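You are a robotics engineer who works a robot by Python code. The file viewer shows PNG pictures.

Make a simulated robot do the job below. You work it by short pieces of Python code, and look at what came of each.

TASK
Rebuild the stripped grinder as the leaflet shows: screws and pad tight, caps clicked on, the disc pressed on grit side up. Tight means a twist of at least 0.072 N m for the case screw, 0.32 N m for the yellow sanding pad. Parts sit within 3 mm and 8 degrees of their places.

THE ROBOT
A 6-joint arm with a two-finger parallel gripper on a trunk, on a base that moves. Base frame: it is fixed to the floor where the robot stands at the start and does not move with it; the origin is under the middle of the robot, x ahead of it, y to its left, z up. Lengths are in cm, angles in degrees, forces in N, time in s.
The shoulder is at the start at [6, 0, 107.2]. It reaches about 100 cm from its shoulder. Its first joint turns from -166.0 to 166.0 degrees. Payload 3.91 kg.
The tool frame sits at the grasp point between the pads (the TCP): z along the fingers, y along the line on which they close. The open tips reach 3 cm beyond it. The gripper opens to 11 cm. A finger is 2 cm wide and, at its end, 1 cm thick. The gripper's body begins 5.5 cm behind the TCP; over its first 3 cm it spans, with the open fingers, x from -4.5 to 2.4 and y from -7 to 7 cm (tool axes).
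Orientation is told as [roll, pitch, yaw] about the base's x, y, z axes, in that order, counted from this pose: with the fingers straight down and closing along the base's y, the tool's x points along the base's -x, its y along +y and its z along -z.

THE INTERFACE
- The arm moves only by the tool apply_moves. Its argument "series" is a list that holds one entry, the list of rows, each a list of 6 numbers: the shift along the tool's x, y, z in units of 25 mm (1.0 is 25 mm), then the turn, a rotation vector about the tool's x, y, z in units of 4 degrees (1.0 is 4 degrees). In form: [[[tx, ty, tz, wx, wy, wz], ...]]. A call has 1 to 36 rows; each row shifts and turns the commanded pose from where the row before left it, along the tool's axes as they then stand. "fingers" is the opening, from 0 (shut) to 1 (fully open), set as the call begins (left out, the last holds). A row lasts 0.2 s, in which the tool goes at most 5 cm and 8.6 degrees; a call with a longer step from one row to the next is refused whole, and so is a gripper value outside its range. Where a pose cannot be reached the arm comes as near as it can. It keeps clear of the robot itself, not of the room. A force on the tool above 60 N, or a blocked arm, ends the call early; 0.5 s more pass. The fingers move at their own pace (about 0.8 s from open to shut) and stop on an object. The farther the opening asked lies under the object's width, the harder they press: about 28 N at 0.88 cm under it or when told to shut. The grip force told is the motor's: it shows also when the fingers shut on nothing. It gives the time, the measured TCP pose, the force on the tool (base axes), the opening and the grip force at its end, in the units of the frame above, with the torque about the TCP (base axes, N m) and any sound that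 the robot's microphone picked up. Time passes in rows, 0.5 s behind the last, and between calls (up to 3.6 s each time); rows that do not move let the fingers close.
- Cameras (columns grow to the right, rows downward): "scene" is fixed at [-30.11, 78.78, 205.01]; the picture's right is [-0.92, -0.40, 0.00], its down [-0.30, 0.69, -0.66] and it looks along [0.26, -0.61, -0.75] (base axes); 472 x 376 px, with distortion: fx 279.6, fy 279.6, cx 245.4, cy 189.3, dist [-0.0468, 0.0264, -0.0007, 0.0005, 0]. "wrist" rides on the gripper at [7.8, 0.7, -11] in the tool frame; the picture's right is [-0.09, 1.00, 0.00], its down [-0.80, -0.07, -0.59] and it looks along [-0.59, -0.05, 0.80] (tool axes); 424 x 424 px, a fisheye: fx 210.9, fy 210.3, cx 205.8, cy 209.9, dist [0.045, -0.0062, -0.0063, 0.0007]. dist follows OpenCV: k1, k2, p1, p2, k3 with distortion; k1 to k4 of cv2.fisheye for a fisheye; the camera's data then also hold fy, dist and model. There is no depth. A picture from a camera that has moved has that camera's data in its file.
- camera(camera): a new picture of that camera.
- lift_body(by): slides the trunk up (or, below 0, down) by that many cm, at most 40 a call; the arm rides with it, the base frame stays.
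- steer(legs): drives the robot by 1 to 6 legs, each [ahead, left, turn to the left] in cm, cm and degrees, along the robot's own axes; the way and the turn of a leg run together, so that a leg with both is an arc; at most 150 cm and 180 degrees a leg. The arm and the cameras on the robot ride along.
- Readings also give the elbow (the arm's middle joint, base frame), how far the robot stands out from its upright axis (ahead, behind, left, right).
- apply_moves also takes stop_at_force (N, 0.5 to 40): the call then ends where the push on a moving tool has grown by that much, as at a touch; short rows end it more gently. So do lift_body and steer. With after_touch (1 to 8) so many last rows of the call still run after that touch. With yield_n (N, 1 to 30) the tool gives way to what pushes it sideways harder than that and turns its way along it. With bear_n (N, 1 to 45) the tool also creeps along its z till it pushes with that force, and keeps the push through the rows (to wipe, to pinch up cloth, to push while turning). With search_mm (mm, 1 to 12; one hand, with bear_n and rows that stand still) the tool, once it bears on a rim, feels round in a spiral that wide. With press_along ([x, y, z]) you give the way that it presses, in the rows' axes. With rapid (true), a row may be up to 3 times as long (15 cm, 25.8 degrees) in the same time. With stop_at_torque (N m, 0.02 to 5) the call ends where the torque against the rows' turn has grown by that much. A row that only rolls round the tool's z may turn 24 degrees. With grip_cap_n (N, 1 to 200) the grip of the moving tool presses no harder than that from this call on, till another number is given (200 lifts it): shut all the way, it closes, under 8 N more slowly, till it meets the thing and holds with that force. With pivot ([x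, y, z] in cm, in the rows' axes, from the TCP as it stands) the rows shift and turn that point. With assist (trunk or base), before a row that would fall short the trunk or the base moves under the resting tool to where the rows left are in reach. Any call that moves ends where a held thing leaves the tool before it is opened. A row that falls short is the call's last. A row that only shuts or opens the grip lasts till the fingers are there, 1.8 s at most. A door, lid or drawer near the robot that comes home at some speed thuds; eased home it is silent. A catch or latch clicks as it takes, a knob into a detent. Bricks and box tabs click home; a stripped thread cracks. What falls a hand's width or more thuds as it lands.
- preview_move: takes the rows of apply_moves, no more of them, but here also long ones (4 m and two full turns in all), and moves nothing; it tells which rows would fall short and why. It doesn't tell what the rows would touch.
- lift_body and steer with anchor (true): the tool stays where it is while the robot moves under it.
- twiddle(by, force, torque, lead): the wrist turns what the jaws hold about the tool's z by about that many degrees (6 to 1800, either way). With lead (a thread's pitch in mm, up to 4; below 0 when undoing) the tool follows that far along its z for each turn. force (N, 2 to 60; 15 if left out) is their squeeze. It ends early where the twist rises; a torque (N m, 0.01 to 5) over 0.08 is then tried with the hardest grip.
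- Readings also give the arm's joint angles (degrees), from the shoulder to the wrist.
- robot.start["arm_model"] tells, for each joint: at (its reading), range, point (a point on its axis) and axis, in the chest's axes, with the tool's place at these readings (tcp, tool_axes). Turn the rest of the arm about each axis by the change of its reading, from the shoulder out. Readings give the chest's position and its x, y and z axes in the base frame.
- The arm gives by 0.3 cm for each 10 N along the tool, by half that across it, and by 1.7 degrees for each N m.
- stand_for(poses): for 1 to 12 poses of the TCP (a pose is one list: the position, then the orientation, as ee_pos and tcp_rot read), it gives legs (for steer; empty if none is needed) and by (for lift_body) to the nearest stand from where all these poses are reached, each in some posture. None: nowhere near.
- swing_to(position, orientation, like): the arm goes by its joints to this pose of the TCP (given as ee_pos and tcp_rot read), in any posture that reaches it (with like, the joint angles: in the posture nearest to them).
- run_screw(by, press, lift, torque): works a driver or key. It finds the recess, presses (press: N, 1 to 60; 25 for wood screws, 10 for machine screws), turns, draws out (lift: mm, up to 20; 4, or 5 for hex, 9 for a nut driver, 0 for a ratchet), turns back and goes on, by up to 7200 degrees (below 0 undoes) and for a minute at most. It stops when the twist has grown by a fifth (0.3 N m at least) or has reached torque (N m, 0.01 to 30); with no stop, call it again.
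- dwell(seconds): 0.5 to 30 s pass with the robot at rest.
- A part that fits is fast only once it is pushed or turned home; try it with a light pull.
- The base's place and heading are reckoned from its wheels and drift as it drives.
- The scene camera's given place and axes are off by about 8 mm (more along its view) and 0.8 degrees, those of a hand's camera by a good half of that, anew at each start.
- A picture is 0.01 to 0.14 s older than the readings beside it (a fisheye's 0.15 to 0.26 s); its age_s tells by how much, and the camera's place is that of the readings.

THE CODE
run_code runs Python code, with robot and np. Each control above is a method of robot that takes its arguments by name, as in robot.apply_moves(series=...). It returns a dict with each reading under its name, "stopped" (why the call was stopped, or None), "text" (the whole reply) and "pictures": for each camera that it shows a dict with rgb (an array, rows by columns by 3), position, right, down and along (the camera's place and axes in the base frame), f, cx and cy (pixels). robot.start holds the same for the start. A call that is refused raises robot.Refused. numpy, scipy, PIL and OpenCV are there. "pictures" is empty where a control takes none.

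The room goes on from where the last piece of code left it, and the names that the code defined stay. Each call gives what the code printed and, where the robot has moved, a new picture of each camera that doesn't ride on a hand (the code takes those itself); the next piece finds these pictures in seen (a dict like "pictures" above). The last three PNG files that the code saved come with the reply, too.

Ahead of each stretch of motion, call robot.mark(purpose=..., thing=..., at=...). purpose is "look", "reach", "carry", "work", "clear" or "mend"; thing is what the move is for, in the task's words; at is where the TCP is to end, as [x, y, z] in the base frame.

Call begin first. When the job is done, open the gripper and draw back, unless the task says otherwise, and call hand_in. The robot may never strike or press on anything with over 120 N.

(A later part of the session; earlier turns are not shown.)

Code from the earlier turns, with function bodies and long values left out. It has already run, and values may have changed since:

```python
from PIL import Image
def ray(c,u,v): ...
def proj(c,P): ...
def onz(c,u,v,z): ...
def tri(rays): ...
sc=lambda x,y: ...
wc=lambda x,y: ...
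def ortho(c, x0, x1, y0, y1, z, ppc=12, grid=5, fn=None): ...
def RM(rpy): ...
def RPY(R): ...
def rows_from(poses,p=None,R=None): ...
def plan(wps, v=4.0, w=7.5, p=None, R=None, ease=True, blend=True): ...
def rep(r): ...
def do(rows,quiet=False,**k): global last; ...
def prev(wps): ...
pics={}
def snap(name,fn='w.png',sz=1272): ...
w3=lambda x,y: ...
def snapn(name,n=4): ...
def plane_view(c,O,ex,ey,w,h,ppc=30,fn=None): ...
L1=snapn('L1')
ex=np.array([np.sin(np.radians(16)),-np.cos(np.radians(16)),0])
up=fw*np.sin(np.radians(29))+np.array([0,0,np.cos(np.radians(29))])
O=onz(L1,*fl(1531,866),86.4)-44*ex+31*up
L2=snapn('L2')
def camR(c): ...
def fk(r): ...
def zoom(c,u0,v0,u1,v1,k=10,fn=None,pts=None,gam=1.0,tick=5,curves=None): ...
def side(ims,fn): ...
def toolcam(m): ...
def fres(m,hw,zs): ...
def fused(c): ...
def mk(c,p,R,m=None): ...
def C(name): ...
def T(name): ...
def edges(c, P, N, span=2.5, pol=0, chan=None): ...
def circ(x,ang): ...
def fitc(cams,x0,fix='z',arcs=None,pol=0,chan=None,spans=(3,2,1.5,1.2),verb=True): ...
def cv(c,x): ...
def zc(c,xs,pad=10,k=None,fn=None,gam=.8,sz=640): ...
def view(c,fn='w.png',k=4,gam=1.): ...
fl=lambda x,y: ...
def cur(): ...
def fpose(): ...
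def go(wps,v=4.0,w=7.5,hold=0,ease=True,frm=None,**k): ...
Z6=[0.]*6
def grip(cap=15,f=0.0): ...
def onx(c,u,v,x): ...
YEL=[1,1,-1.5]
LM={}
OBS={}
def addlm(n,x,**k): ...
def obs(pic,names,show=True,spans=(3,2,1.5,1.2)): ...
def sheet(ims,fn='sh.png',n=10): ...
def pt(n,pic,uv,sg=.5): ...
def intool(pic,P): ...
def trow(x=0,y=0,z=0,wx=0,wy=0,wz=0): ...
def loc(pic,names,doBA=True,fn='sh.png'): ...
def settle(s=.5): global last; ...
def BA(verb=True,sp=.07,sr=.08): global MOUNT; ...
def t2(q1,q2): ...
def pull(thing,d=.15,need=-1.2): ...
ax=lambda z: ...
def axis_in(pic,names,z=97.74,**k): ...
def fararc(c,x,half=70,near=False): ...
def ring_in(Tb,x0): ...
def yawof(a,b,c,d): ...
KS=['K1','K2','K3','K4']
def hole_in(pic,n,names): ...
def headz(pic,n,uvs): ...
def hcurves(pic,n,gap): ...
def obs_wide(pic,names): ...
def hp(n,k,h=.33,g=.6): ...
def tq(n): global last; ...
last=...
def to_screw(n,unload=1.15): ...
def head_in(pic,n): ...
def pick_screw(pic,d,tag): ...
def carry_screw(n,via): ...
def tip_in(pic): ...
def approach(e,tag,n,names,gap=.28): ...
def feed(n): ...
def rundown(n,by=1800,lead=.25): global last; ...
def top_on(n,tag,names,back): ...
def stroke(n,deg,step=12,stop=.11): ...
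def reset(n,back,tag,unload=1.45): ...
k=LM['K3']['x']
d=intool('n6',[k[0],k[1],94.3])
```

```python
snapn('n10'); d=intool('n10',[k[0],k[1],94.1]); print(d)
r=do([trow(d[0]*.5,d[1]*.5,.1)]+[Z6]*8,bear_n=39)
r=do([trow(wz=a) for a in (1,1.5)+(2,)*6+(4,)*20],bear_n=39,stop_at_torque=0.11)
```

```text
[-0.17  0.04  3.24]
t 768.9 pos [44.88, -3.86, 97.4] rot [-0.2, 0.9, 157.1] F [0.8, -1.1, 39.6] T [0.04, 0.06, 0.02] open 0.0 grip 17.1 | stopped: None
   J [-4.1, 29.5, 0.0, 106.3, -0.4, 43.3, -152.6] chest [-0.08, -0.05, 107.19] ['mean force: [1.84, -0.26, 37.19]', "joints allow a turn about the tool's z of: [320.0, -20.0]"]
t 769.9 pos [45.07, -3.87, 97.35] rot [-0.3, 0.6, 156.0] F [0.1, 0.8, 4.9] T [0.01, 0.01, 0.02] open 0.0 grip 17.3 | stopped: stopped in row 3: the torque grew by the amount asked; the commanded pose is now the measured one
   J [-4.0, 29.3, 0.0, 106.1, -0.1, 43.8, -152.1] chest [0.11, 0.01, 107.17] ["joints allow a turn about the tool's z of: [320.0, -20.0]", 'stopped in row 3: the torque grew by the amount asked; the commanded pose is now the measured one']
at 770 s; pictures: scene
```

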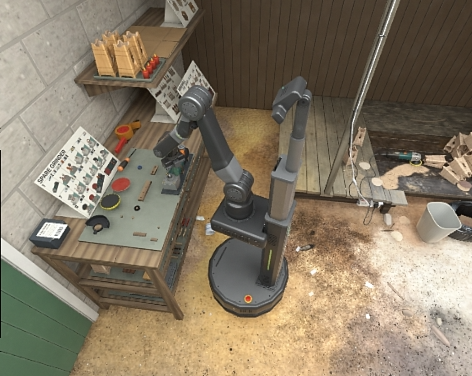

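```python
print(O,ex,up)
print([k for k in pics])
Image.fromarray(L2['rgb']).resize((1272,1272),Image.LANCZOS).save('L2.png')
```

```text
[ 89.06  42.09 113.51] [ 0.28 -0.96  0.  ] [0.47 0.13 0.87]
['a1', 'L1', 'L2', 'w0', 'a2', 'b1', 'b2', 'b3', 'b4', 'b5', 'b6', 'b7', 'b7b', 'b8', 'b9', 'b10', 'c1', 'c2', 'c2b', 'c3', 'c4', 'c5', 'd1', 'd2', 'd3', 'd4', 'd5', 'd6', 'd7', 'd8', 'e1', 'e2', 'e3', 'e4', 'f0', 'f1', 'f2', 'f3', 'f4', 'f5', 'f6', 'f7', 'g1', 'g2', 'g3', 'g4', 'g5', 'h0', 'h1', 'h2', 'h3', 'h4', 'h5', 'h6', 'i1', 'i2', 'i3', 'j0', 'j1', 'j2', 'j3', 'j4', 'j5', 'j6', 'j7', 'j8', 'j9', 'j10', 'j11', 'j12', 'j13', 'j14', 'j15', 'j16', 'jj0', 'jj1', 'jj2', 'j17', 'k1', 'k2', 'k3', 'k4', 'k5', 'k6', 'k7', 'k8', 'm1', 'm2', 'm3', 'm4', 'm5', 'm6', 'm7', 'm8', 'm9', 'm10', 'n1', 'n2', 'n3', 'n4', 'n5', 'n6', 'n7', 'n8', 'n10']
at 770 s; pictures: L2.png
```

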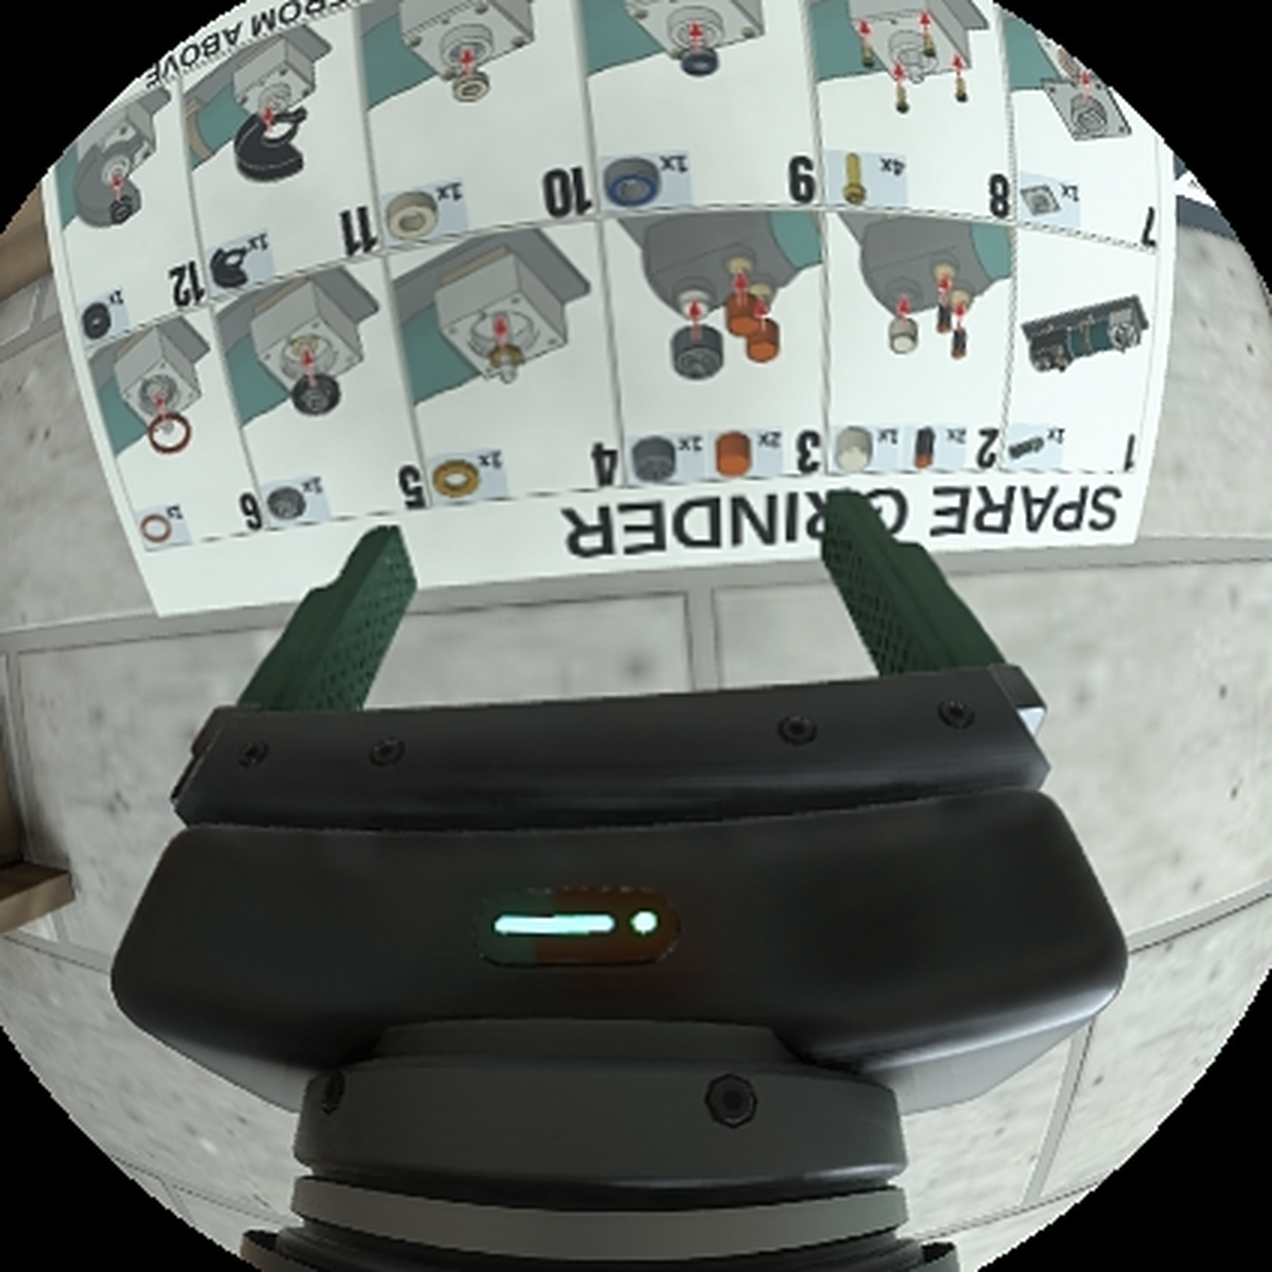

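```python
plane_view(L2,O+12*ex-9*up,ex,-up,31,14,50,'La.png')
plane_view(L1,O-1*ex-8*up,ex,-up,44,24,36,'Lb.png')
```

```text
at 770 s; pictures: La.png, Lb.png
```

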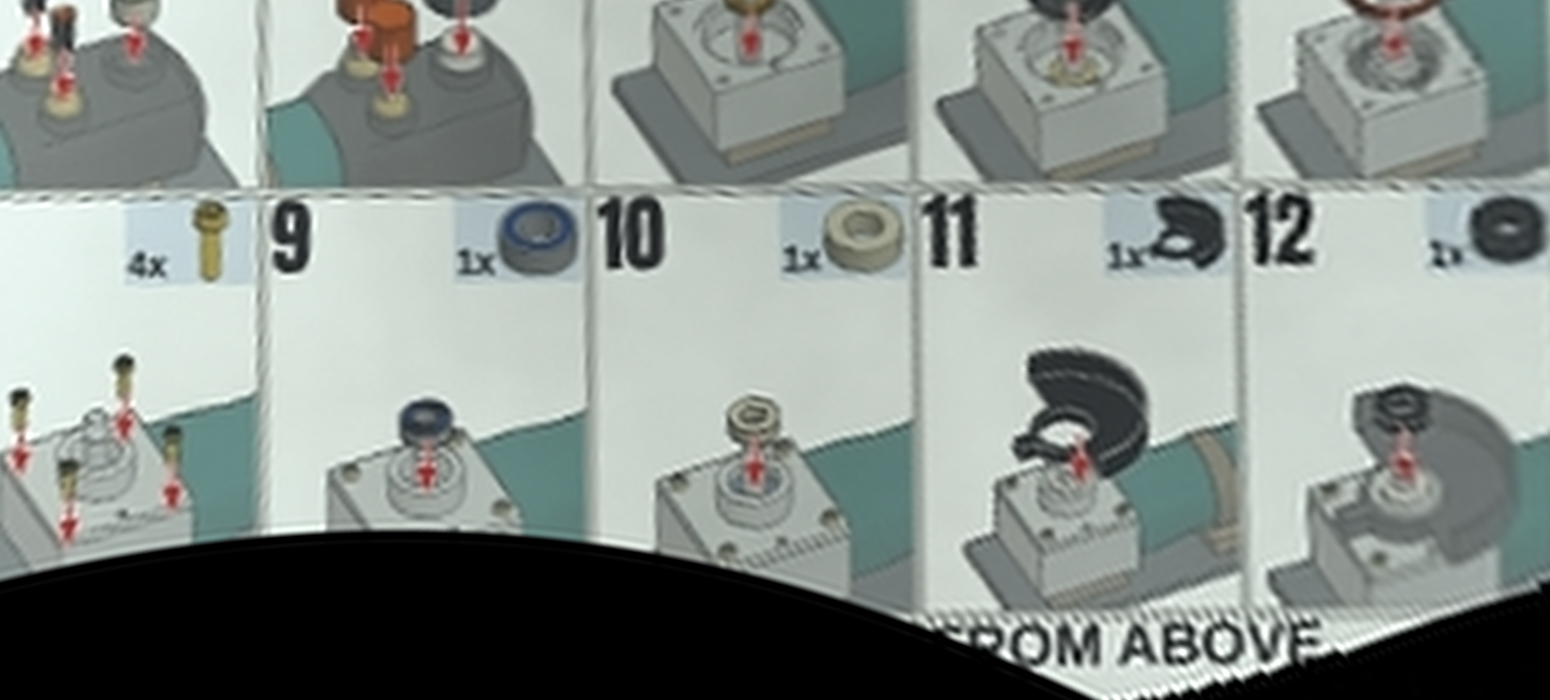

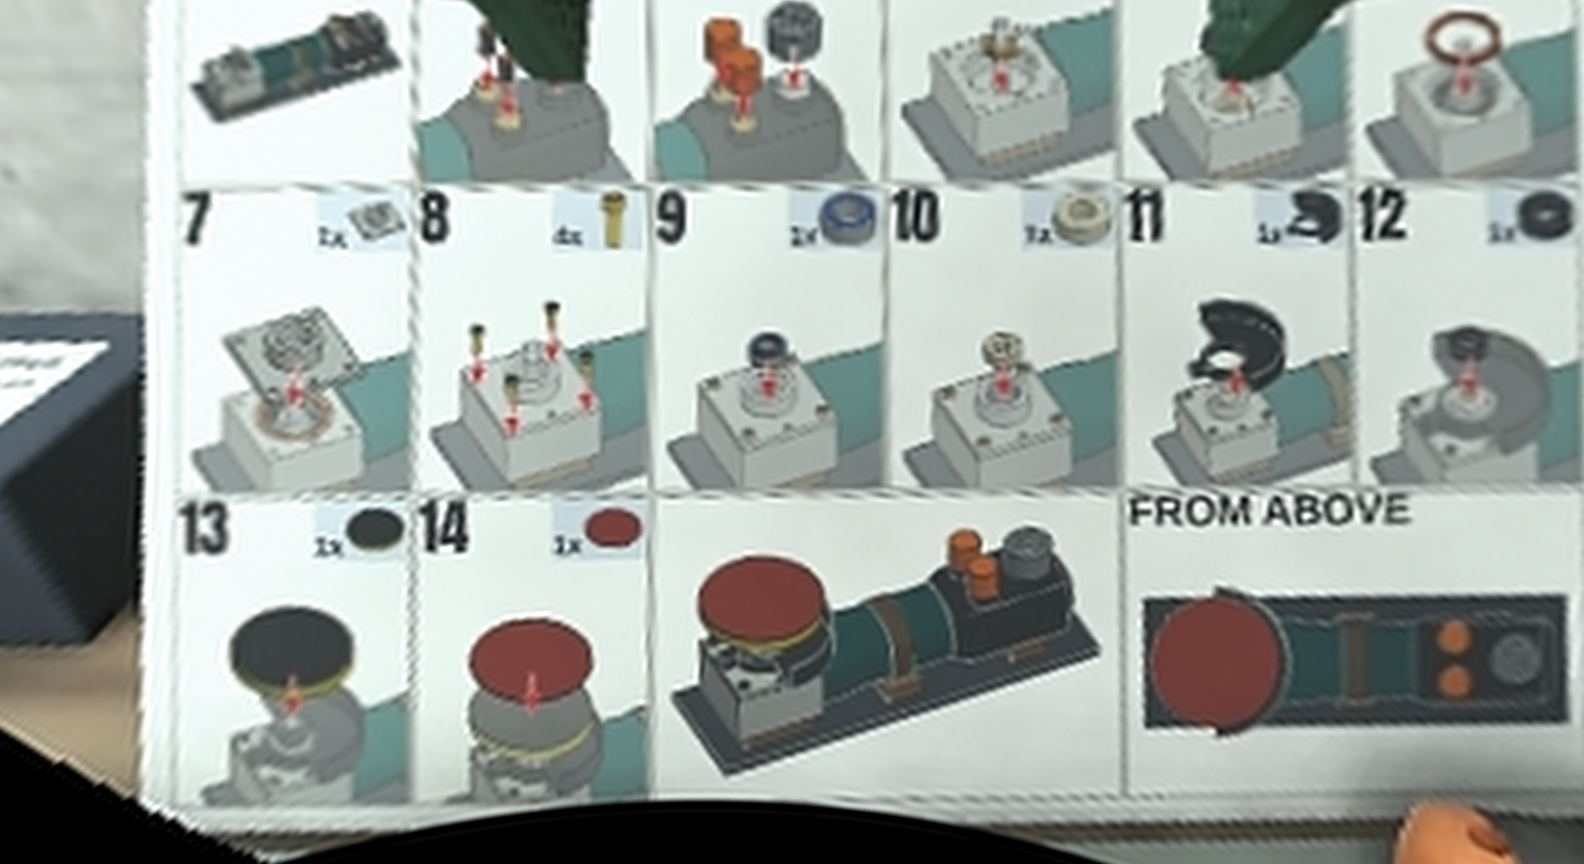

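```python
b=np.array([73.1,-5.0]); p,R=fpose()
robot.mark(purpose='reach',thing='bearing',at=[b[0],b[1],92.6])
do([trow(0,0,-1.0),trow(0,0,-2.0)],quiet=True)
p,R=cur()
go([((46.5,-4.2,102.5),(0,0,140)),((58,-4.8,103),(0,0,75)),((71,-5,98.5),(0,0,25)),((b[0],b[1],92.8),(0,0,16.4))],v=3.5,hold=2,fingers=.40,frm=(np.array([p[0],p[1],100.35]),R))
snapn('p1'); view(pics['p1'])
```

```text
t 775.5 pos [73.11, -4.94, 92.76] rot [0.1, 0.0, 16.8] F [0.0, -0.5, 0.1] T [0.01, 0.02, 0.03] open 4.35 grip 0.0 | stopped: None
   J [-1.3, 61.6, 0.0, 51.2, 0.1, 67.1, -15.5] chest [0.22, -0.01, 107.16] ['mean force: [0.49, -0.02, -0.39]', "joints allow a turn about the tool's z of: [180.0, -150.0]"]
at 776 s; pictures: scene, w.png
```

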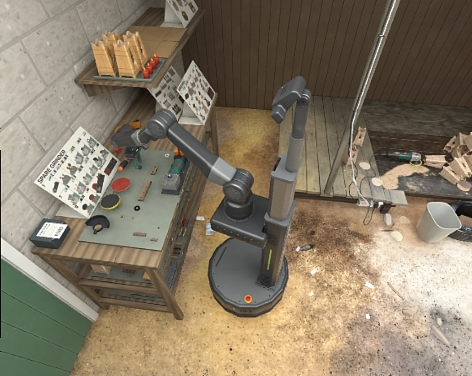

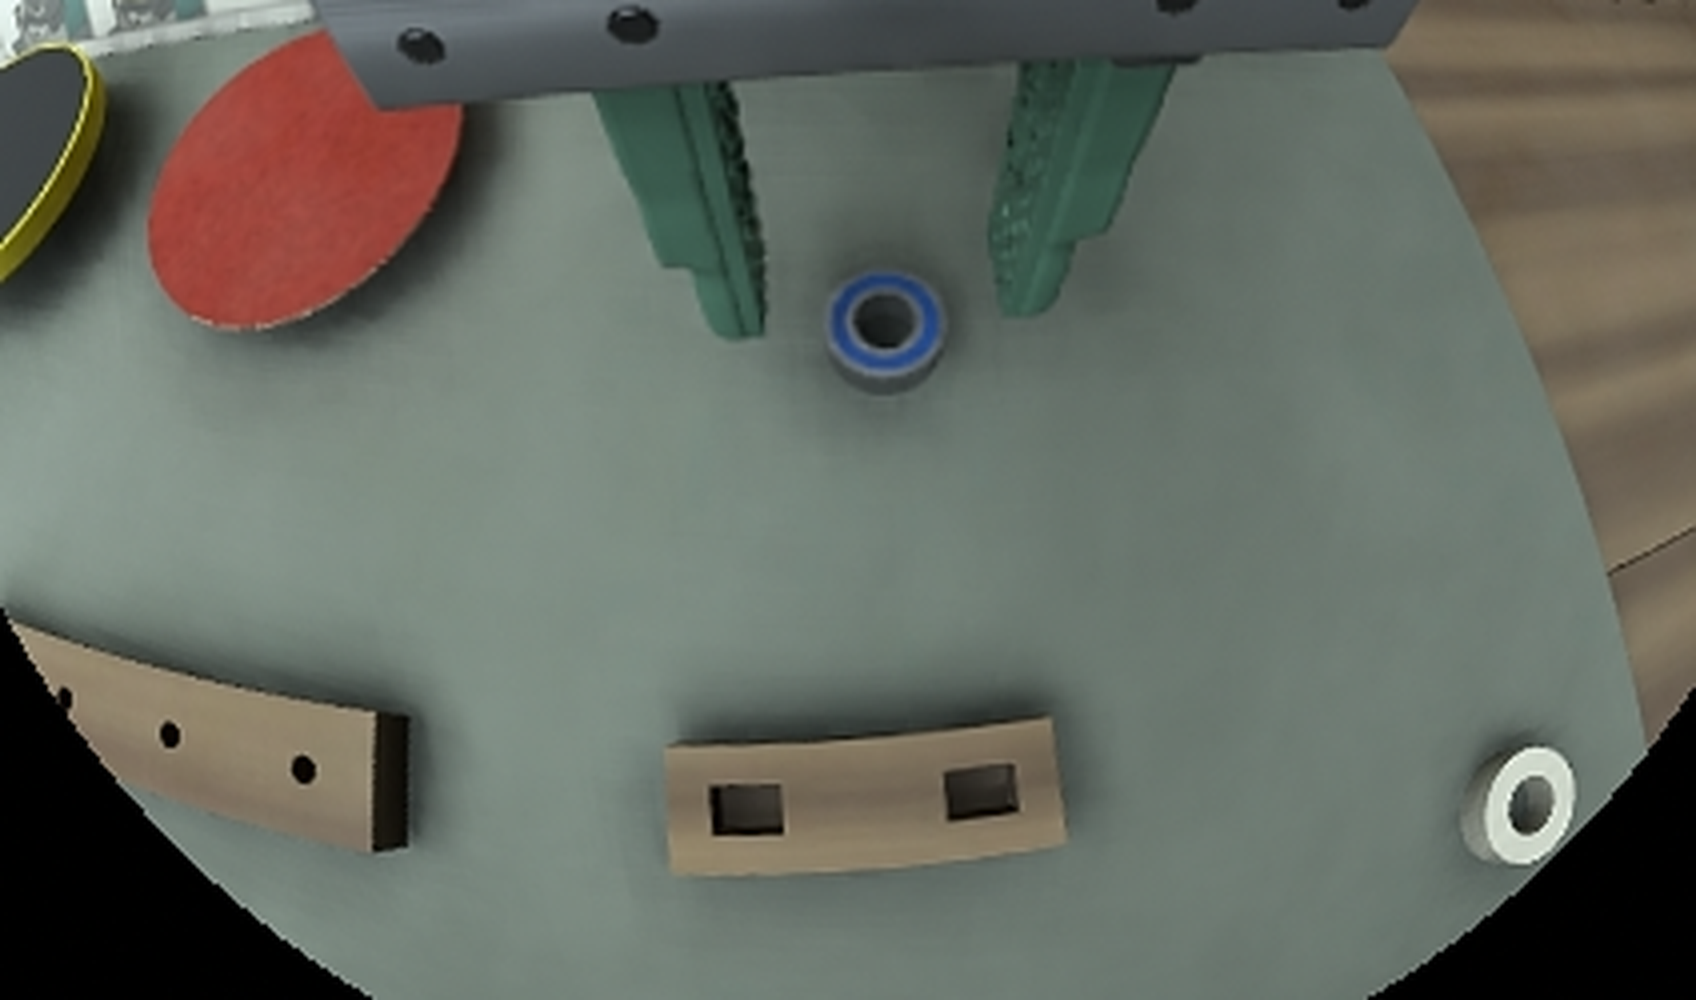

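```python
P=loc('p1',['spacer','bear']); print(LM['bear']['x'],LM['spacer']['x'])
c=C('p1'); b=LM['bear']['x']
s=fitc(c,[b[0],b[1],b[2],1.08],fix='z',pol=-1,chan=[-1,0,1])
bo=fitc(c,[s[0],s[1],b[2],.62],fix='z',pol=1,chan=[1,1,1])
out=fitc(c,[s[0],s[1],b[2],1.25],fix='xyz',arcs=[(60,130),(-110,-40)],pol=0,chan=[1,1,1],spans=(1.5,1.2))
lo=fitc(c,[s[0],s[1],86.85,out[3]],fix='xyr',arcs=[(150,245)],pol=1,chan=[1,1,1],spans=(2,1.5,1.2))
zc(c,[s,bo,out,lo],pad=5,fn='z.png',sz=700)
print(intool('p1',s))
c=C('n5'); zc(c,[[46.77,-.11,95.28,1.35],[46.77,-.11,93.7,1.35],[46.77,-.11,94.1,1.35]],pad=12,fn='z2.png',sz=700)
```

```text
mount [-0.08  0.21 -0.35  0.16 -0.29  0.13] rms 0.51
p1 pose [72.99 -4.95 92.71] [ 0.11  0.02 16.75] {'spacer': 0.0, 'bear': 0.1}
[72.99 -5.05 87.98  0.95] [ 63.89 -20.28  87.84   1.22]
circle [73.001, -5.055, 87.983, 1.125] med res px 0.05
circle [72.987, -5.048, 87.983, 0.638] med res px 0.06
circle [73.001, -5.055, 87.983, 1.292] med res px 0.36
circle [73.001, -5.055, 86.927, 1.292] med res px 0.07
[ 0.02 -0.12  4.73]
at 776 s; pictures: sh.png, z.png, z2.png
```

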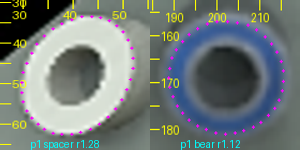

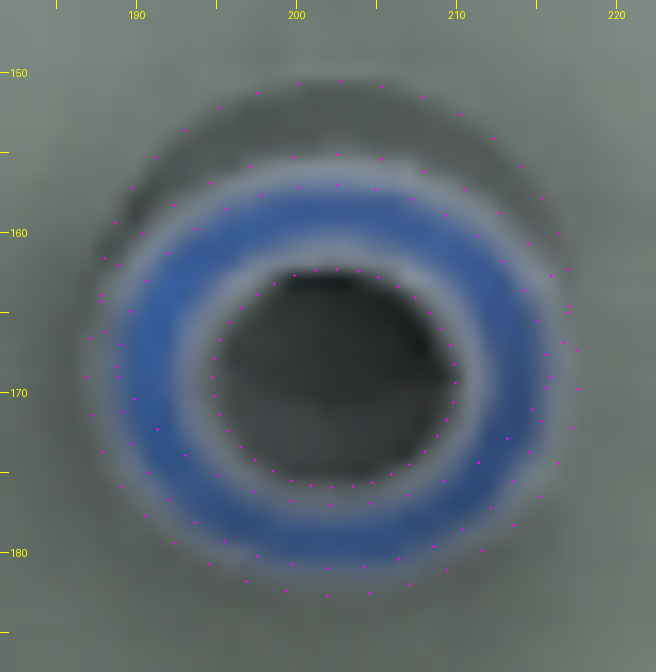

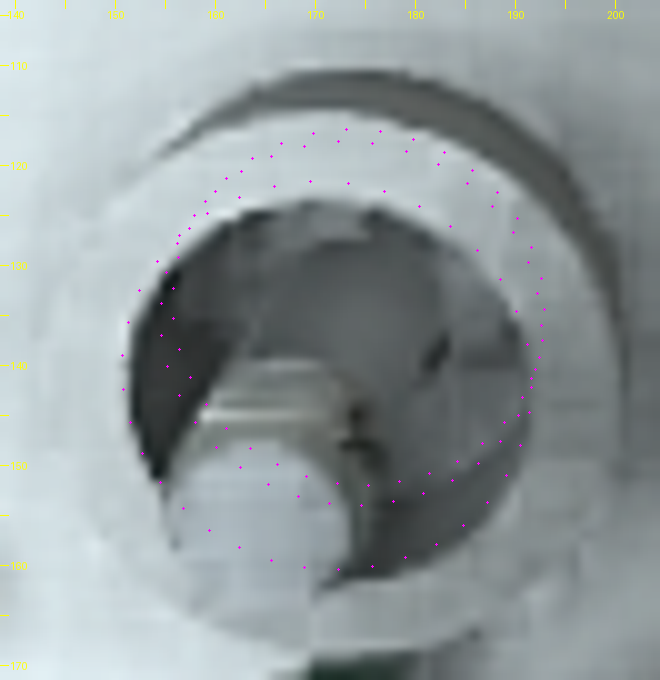

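```python
x=fitc([C('m3'),C('n5')],[46.77,-.11,95.28,1.35],fix='',arcs=[[(100,330)],[(-120,110)]],pol=1,chan=[1,1,1]); print(x, LM['spt']['x'])
robot.mark(purpose='reach',thing='bearing',at=[73.0,-5.05,90.7])
r=do([trow(-.02,-.08,.8),trow(0,0,.7),trow(0,0,.5),Z6],quiet=True)
r=grip(15)
snapn('p2'); Tb=T('p2'); print(C('p2')['pose'][0])
zt=C('p2')['pose'][0][2]-87.98
s=fitc(Tb,[0,-.03,zt,1.125],fix='zr',pol=-1,chan=[-1,0,1],arcs=[(-50,50),(130,230)]); zc(Tb,[s],pad=10,fn='z.png')
```

```text
circle [46.74, -0.162, 95.422, 1.324] med res px 0.14
[46.74 -0.16 95.42  1.32] [46.75 -0.12 97.72  0.5 ]
t 778.6 pos [73.17, -5.06, 90.87] rot [0.2, -0.2, 16.9] F [0.7, -0.1, -0.2] T [-0.02, -0.01, -0.03] open 2.48 grip 13.6 | stopped: None
   J [-1.2, 63.1, 0.0, 51.7, 0.3, 64.9, -15.8] chest [0.23, -0.01, 107.16] ['mean force: [-0.19, 0.03, -0.02]', "joints allow a turn about the tool's z of: [180.0, -150.0]"]
[73.16 -5.08 90.82]
circle [-0.034, -0.016, 2.841, 1.125] med res px 0.08
at 779 s; pictures: scene, z.png
```

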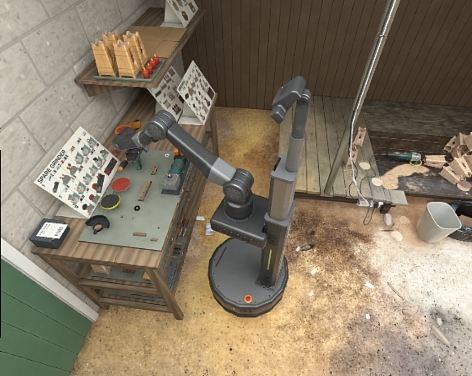

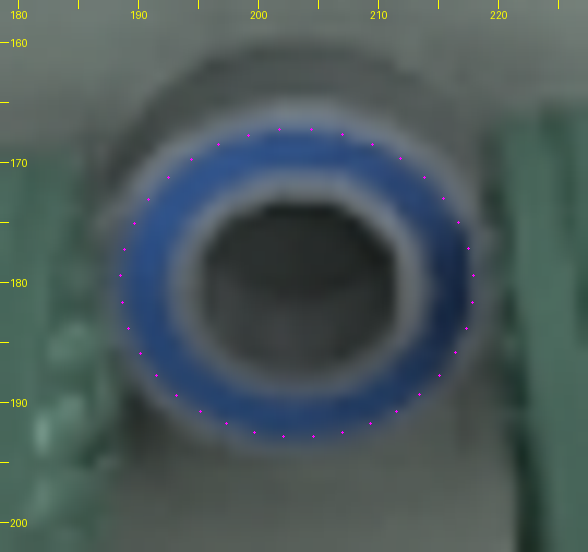

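```python
for n in KS: addlm('h'+n,[*LM[n]['x'][:2],93.9,.46],pol=-1,chan=YEL)
ims=obs('n5',['hK1','hK2','hK4'])+obs('n2',['hK2','hK4'])+obs('m3',['hK1','hK4'])+obs('m7',['hK1']); sheet(ims,'sh0.png'); BA(verb=False)
for n in KS: print(n,LM[n]['x'],LM.get('h'+n)['x'])
cen=np.array([46.76,-.13])
robot.mark(purpose='carry',thing='bearing',at=[cen[0],cen[1],102.3])
p=cur()[0]
go([((p[0],p[1],93),(0,0,16.4)),((69,-4.3,100),(0,0,16.4)),((56,-1.8,104),(0,0,16.4)),((cen[0]+.6,cen[1],103.8),(0,0,16.4)),((cen[0],cen[1],102.45),(0,0,16.4))],v=3.4,hold=2)
snapn('p3'); view(pics['p3'])
```

```text
mount [-0.09  0.21 -0.35  0.16 -0.28  0.13] rms 0.51
K1 [50.37 -2.11 93.75  0.28] [50.34 -2.04 94.13  0.46]
K2 [48.73  3.43 93.77  0.28] [48.71  3.5  94.15  0.46]
K3 [44.82 -3.74 93.76  0.28] [44.82 -3.74 93.9   0.46]
K4 [43.18  1.81 93.76  0.28] [43.18  1.89 94.18  0.46]
t 781.5 pos [46.79, 0.14, 102.6] rot [-0.3, 0.3, 16.4] F [-0.4, -0.9, -0.1] T [0.0, -0.03, 0.04] open 2.48 grip 13.6 | stopped: None
   J [-9.5, 25.5, 0.0, 100.3, -0.4, 54.5, -6.6] chest [0.14, 0.04, 107.21] ['mean force: [-0.06, -0.02, -0.92]', "joints allow a turn about the tool's z of: [180.0, -160.0]"]
at 782 s; pictures: scene, sh0.png, w.png
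```

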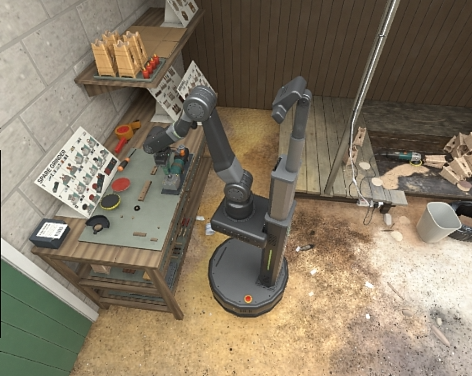

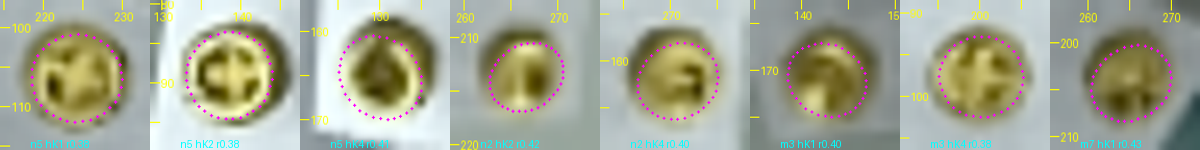

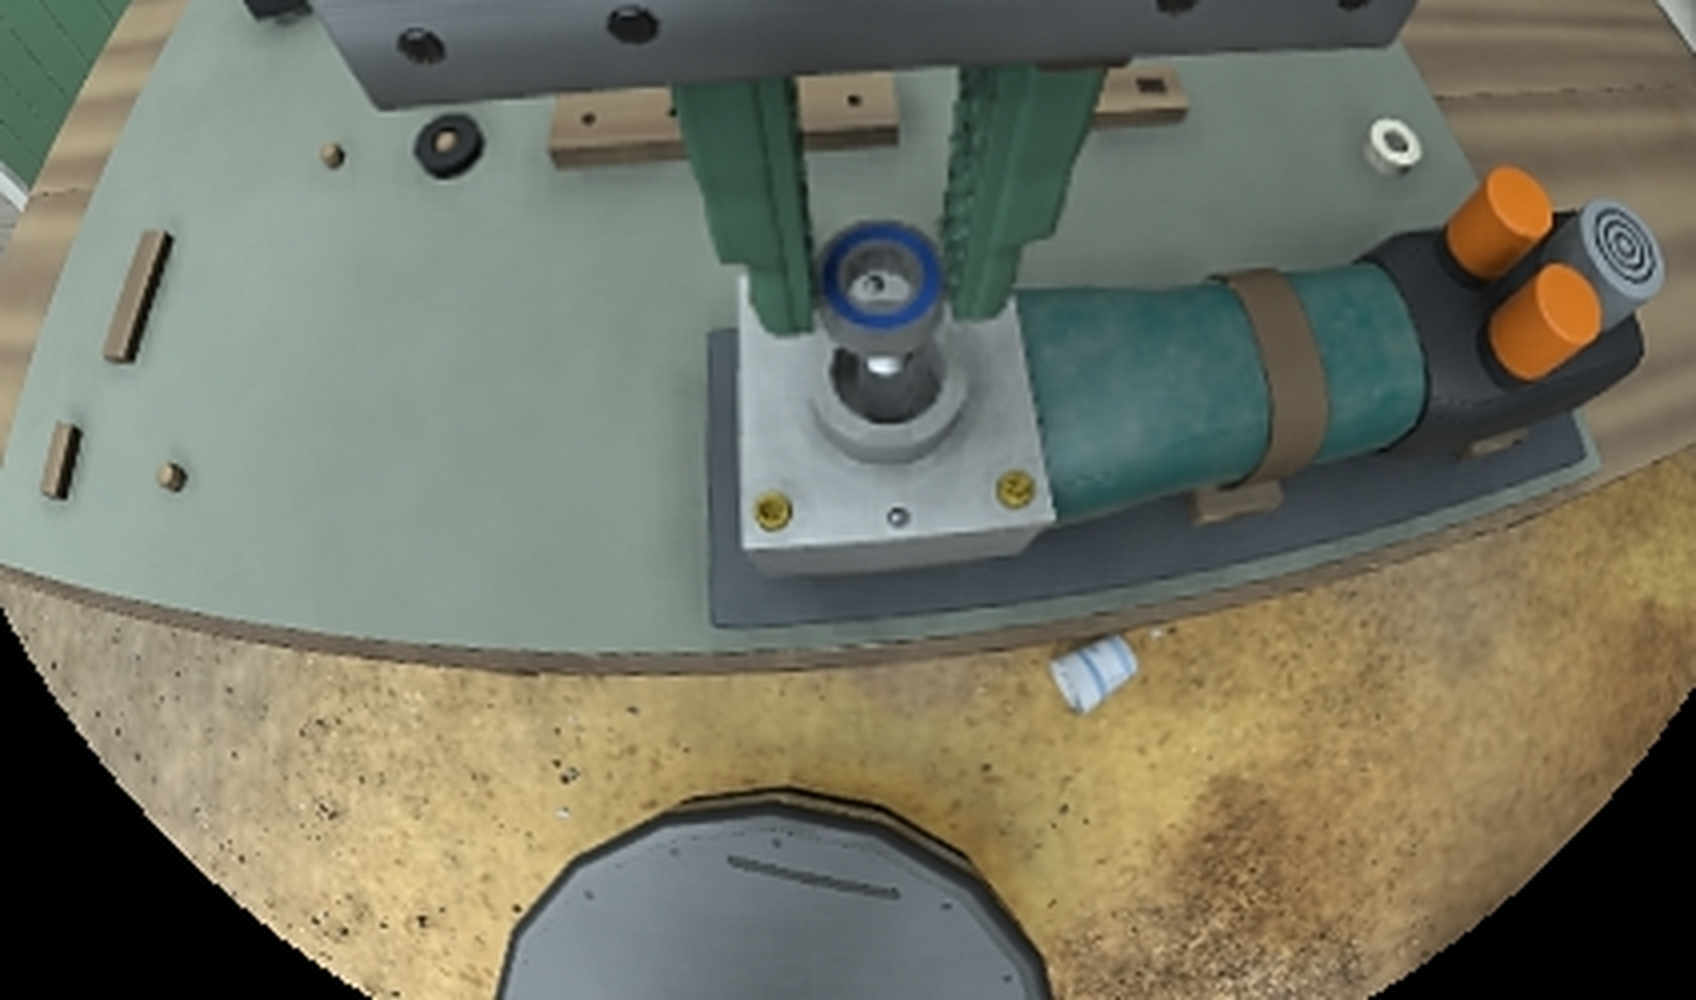

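```python
for p_ in OBS:
    for n in KS: OBS[p_].pop('h'+n,None)
for n in KS: LM.pop('h'+n,None)
def blob(c,P,rad=9):
    uv=proj(c,P); u0,v0=int(uv[0])-rad,int(uv[1])-rad
    a=c['rgb'][v0:v0+2*rad+1,u0:u0+2*rad+1].astype(float); w=(a[...,0]+a[...,1]-2*a[...,2])/(a.sum(-1)+30)
    w=np.clip((w-.06)/.14,0,1); V,U=np.mgrid[:w.shape[0],:w.shape[1]]
    return np.array([u0+(w*U).sum()/w.sum(),v0+(w*V).sum()/w.sum()])
def axis_now(tag,names,heads=('K3','K4'),z=97.74):
    loc(tag,names); c=C(tag)
    d=intool(tag,[cen[0],cen[1],z])
    off=[onz(c,*blob(c,[*LM[n]['x'][:2],93.92]),93.92)[:2]-LM[n]['x'][:2] for n in heads]
    print('axis in tool',d,'at boss',intool(tag,[cen[0],cen[1],95.3]),'heads off (world)',np.round(off,2).tolist()); return d
for t,hs in (('n5',['K1','K2','K4']),('m3',['K1','K4']),('n2',['K2','K4'])):
    c=C(t); print(t,[np.round(onz(c,*blob(c,[*LM[n]['x'][:2],93.92]),93.92)[:2]-LM[n]['x'][:2],2).tolist() for n in hs])
d=axis_now('p3',['capN','capF','spacer','flange'])
Tb=T('p3'); s=fitc(Tb,[0,-.03,2.84,1.125],fix='zr',pol=-1,chan=[-1,0,1],arcs=[(-50,50),(130,230)])
c=C('p3'); zoom(pics['p3'],175,125,230,200,11,'z.png',gam=.8,curves=[cv(c,[*cen,95.35,1.33]),cv(c,[*cen,95.35,1.9]),cv(Tb,s)])
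```

```text
n5 [[-0.04, 0.05], [-0.02, 0.05], [-0.02, 0.06]]
m3 [[0.03, 0.05], [0.03, 0.07]]
n2 [[0.08, 0.11], [0.02, 0.11]]
mount [-0.08  0.21 -0.35  0.16 -0.29  0.13] rms 0.51
p3 pose [ 46.87   0.15 102.57] [-0.29  0.32 16.33] {'capN': 0.1, 'capF': 0.0, 'spacer': 0.1, 'flange': 0.5}
axis in tool [ 0.15 -0.21  4.83] at boss [ 0.14 -0.2   7.27] heads off (world) [[0.01, 0.07], [0.02, 0.07]]
circle [-0.033, -0.021, 2.84, 1.125] med res px 0.06
at 782 s; pictures: sh.png, z.png
```

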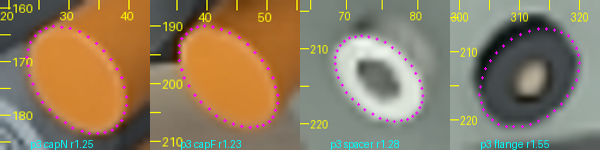

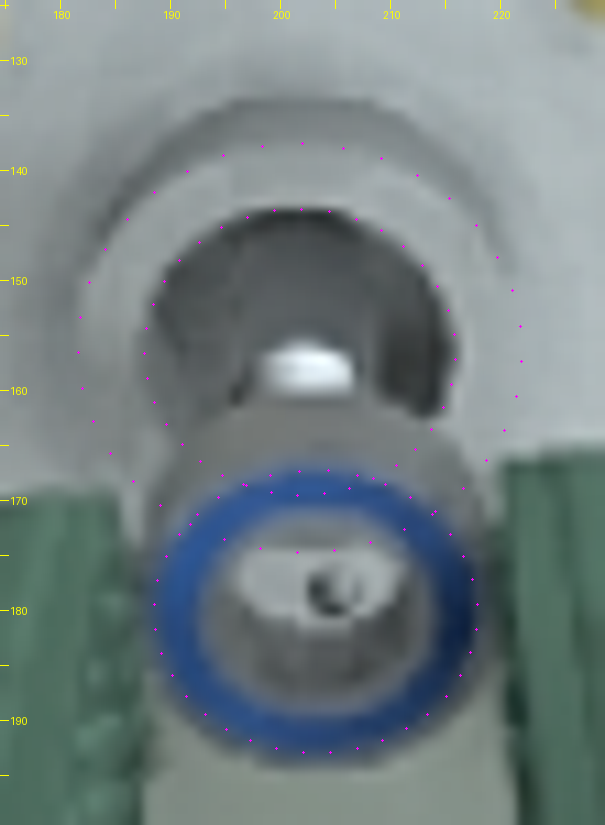

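```python
robot.mark(purpose='carry',thing='bearing',at=[cen[0],cen[1],98.6])
do([trow(.15,-.17,.35),trow(0,0,.3),Z6,Z6],quiet=True)
snapn('p4'); d=axis_now('p4',['capN','capF','spacer','flange'])
```

```text
mount [-0.08  0.21 -0.35  0.16 -0.29  0.13] rms 0.51
p4 pose [ 46.77  -0.11 101.88] [-0.28  0.22 16.37] {'capN': 0.2, 'capF': 0.0, 'spacer': 0.2, 'flange': 0.0}
axis in tool [-0.    0.01  4.14] at boss [-0.01  0.02  6.58] heads off (world) [[0.04, -0.01], [0.04, -0.03]]
at 783 s; pictures: scene, sh.png
```

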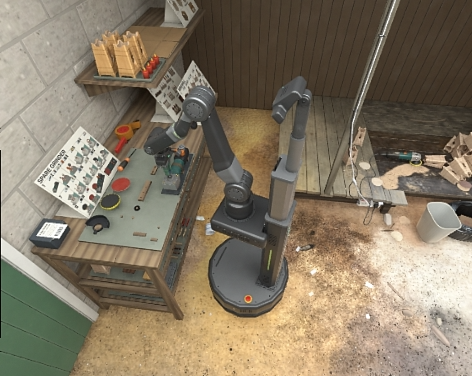

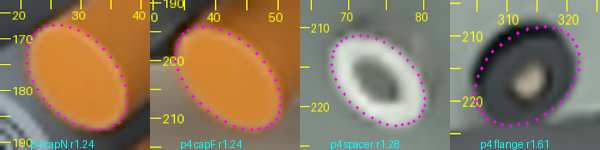

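```python
r=do([trow(0,-.02,.25)]+[trow(0,0,.3)]*9+[trow(0,0,.15)]*5,stop_at_force=3.5)
snapn('p5'); d=axis_now('p5',['capN','capF','spacer','flange']); view(pics['p5'])
```

```text
t 784.5 pos [46.78, -0.11, 100.29] rot [-0.5, 0.3, 16.4] F [2.0, -2.5, 0.1] T [-0.05, -0.06, 0.01] open 2.48 grip 13.4 | stopped: stopped in row 7: the force on the tool changed by as much as was asked; the commanded pose now lies on the row's line, as far along as the tool got
   J [-9.4, 27.6, 0.0, 102.0, -0.6, 50.5, -6.6] chest [0.17, 0.02, 107.2] ["joints allow a turn about the tool's z of: [180.0, -160.0]", "stopped in row 7: the force on the tool changed by as much as was asked; the commanded pose now lies on the row's line, as far along as the tool got"]
mount [-0.08  0.21 -0.35  0.16 -0.29  0.13] rms 0.51
p5 pose [ 46.74  -0.03 100.3 ] [-0.42  0.25 16.36] {'capN': 0.1, 'capF': 0.0, 'spacer': 0.1, 'flange': 0.0}
axis in tool [-0.   -0.09  2.56] at boss [-0.01 -0.07  5.  ] heads off (world) [[0.01, 0.04], [0.02, 0.04]]
at 784 s; pictures: scene, sh.png, w.png
```

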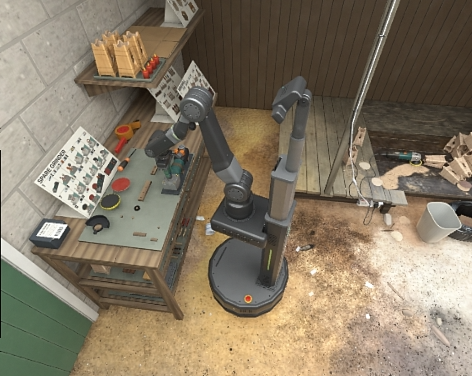

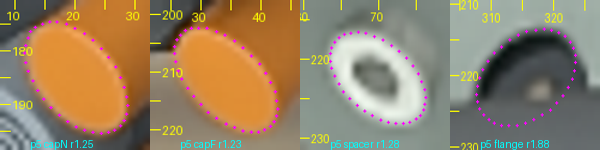

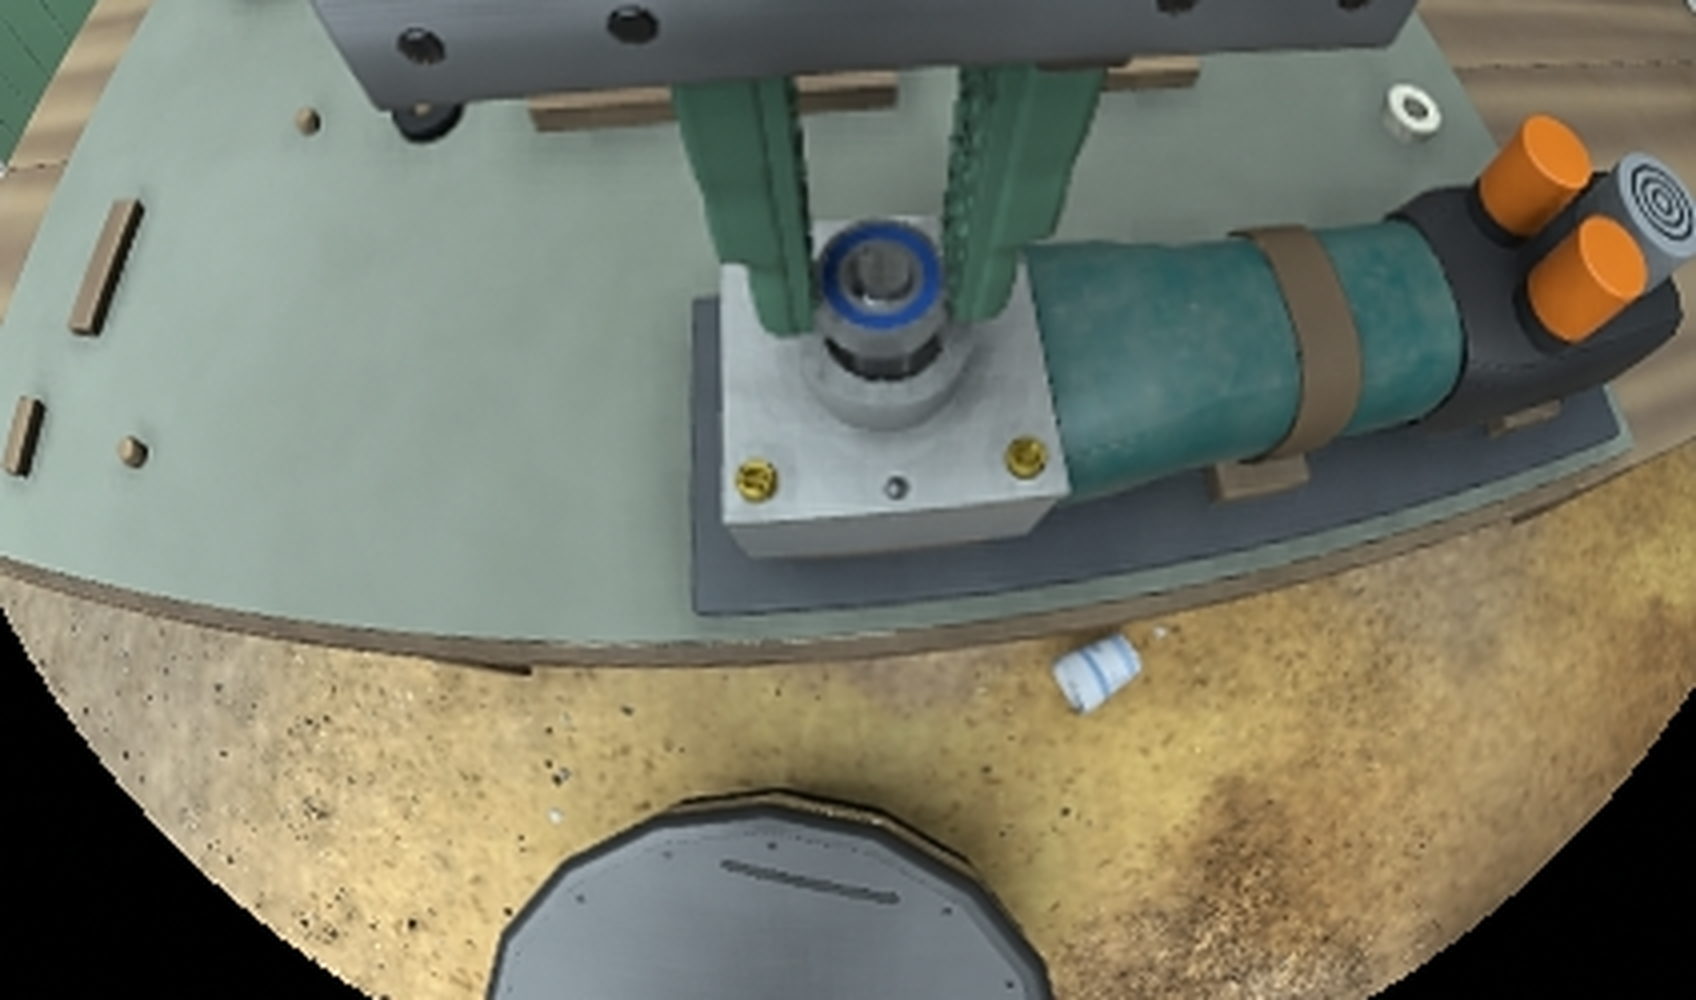

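```python
OBS['p5'].pop('flange'); OBS['p4'].pop('flange')
r=do([trow(-.03,-.06,.15)]+[trow(0,0,.25)]*5+[trow(0,0,.12)]*7,stop_at_force=4.5)
snapn('p6'); d=axis_now('p6',['capN','capF']); view(pics['p6'])
```

```text
t 785.5 pos [46.69, -0.16, 100.15] rot [-0.3, 0.2, 16.4] F [-0.2, 0.0, 0.4] T [-0.01, 0.0, -0.03] open 2.48 grip 13.2 | stopped: stopped in row 3: the force on the tool changed by as much as was asked; the commanded pose now lies on the row's line, as far along as the tool got
   J [-9.2, 27.7, 0.0, 101.9, -0.4, 50.5, -6.9] chest [0.14, 0.05, 107.21] ["joints allow a turn about the tool's z of: [180.0, -160.0]", "stopped in row 3: the force on the tool changed by as much as was asked; the commanded pose now lies on the row's line, as far along as the tool got"]
mount [-0.08  0.21 -0.35  0.16 -0.29  0.13] rms 0.51
p6 pose [ 46.75  -0.11 100.21] [-0.28  0.2  16.35] {'capN': 0.1, 'capF': 0.0}
axis in tool [-0.01 -0.    2.47] at boss [-0.02  0.01  4.91] heads off (world) [[0.03, 0.01], [0.04, 0.0]]
at 786 s; pictures: scene, sh.png, w.png
```

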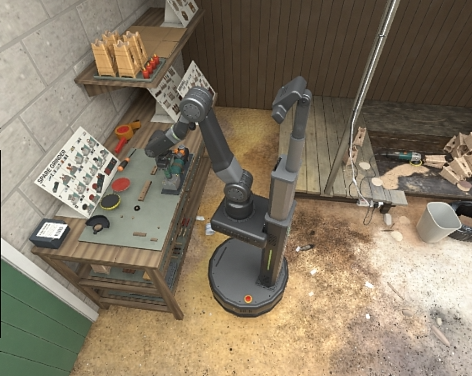

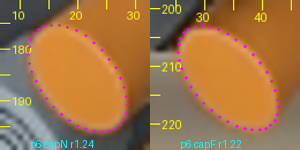

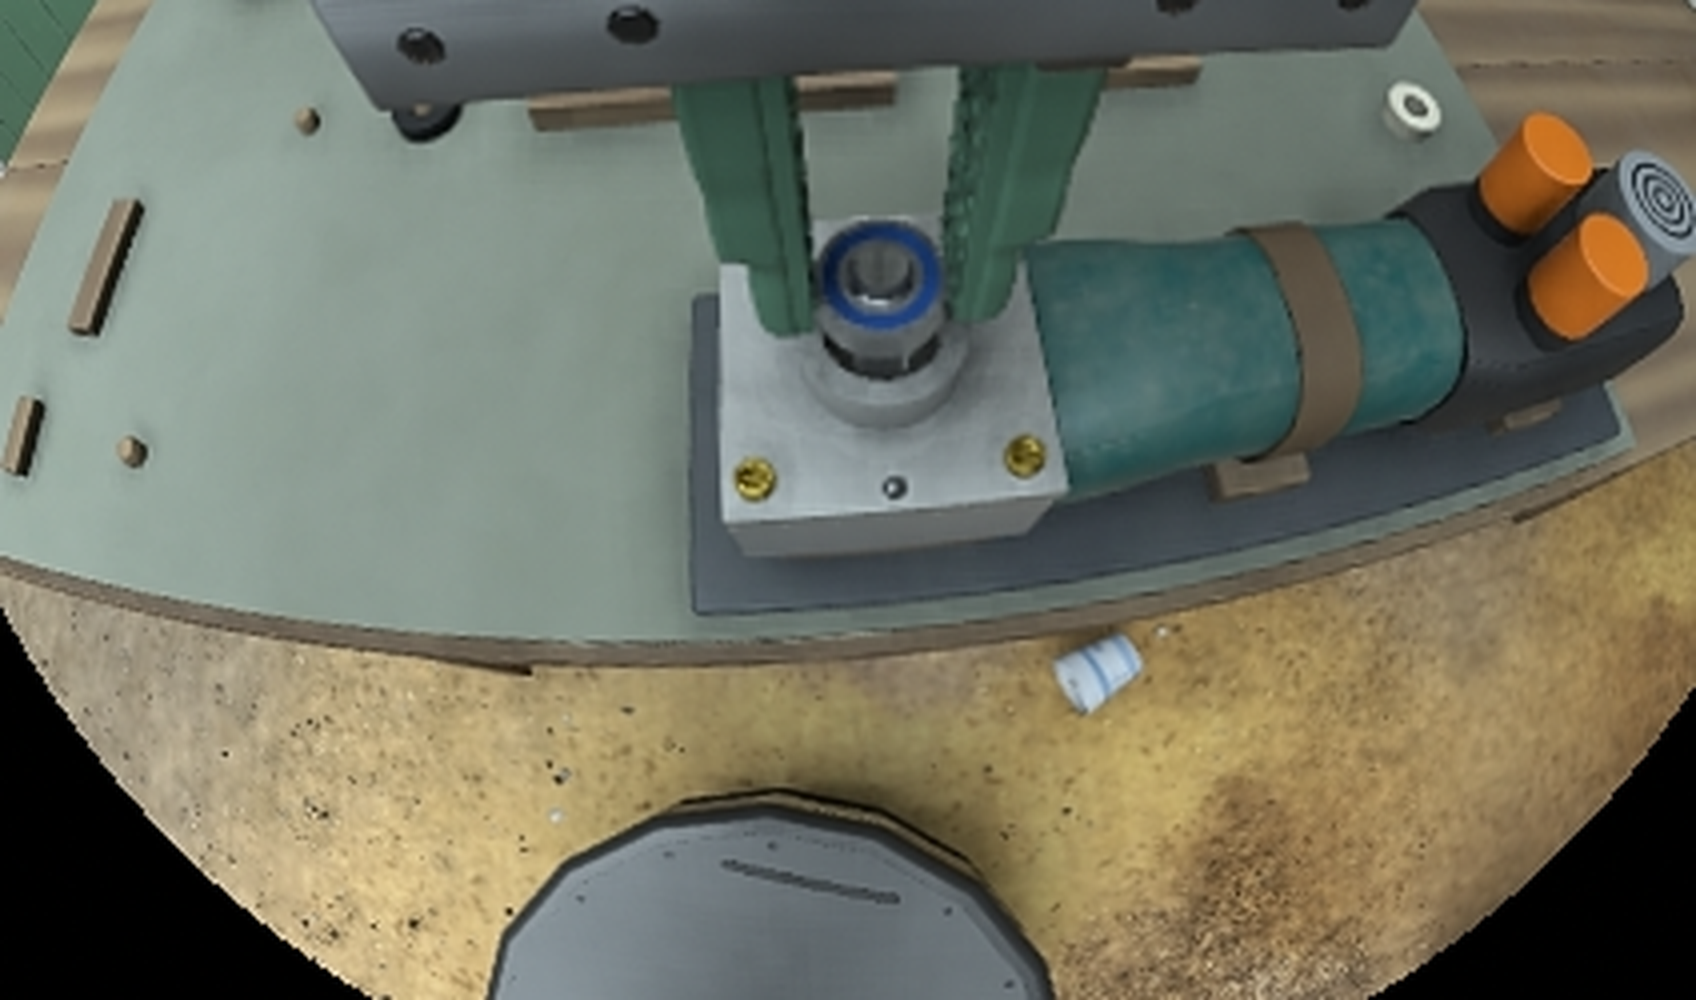

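```python
r=do([trow(0,0,.25)]*5+[trow(0,0,.12)]*6,stop_at_force=4.5)
snapn('p7'); d=axis_now('p7',['capN','capF']); view(pics['p7'])
```

```text
t 788.2 pos [46.77, -0.12, 98.54] rot [-0.3, 0.2, 16.4] F [0.9, -0.3, -0.9] T [0.02, -0.06, -0.03] open 2.48 grip 13.9 | stopped: stopped in row 11: the force on the tool changed by as much as was asked; the commanded pose now lies on the row's line, as far along as the tool got
   J [-9.3, 29.6, 0.0, 102.8, -0.5, 47.8, -6.8] chest [0.15, 0.04, 107.2] ["joints allow a turn about the tool's z of: [180.0, -160.0]", "stopped in row 11: the force on the tool changed by as much as was asked; the commanded pose now lies on the row's line, as far along as the tool got"]
mount [-0.08  0.21 -0.35  0.16 -0.29  0.13] rms 0.51
p7 pose [46.79 -0.15 98.6 ] [-0.27  0.19 16.34] {'capN': 0.1, 'capF': 0.1}
axis in tool [0.02 0.03 0.86] at boss [0.02 0.04 3.3 ] heads off (world) [[0.05, -0.02], [0.08, -0.03]]
at 788 s; pictures: scene, sh.png, w.png
```

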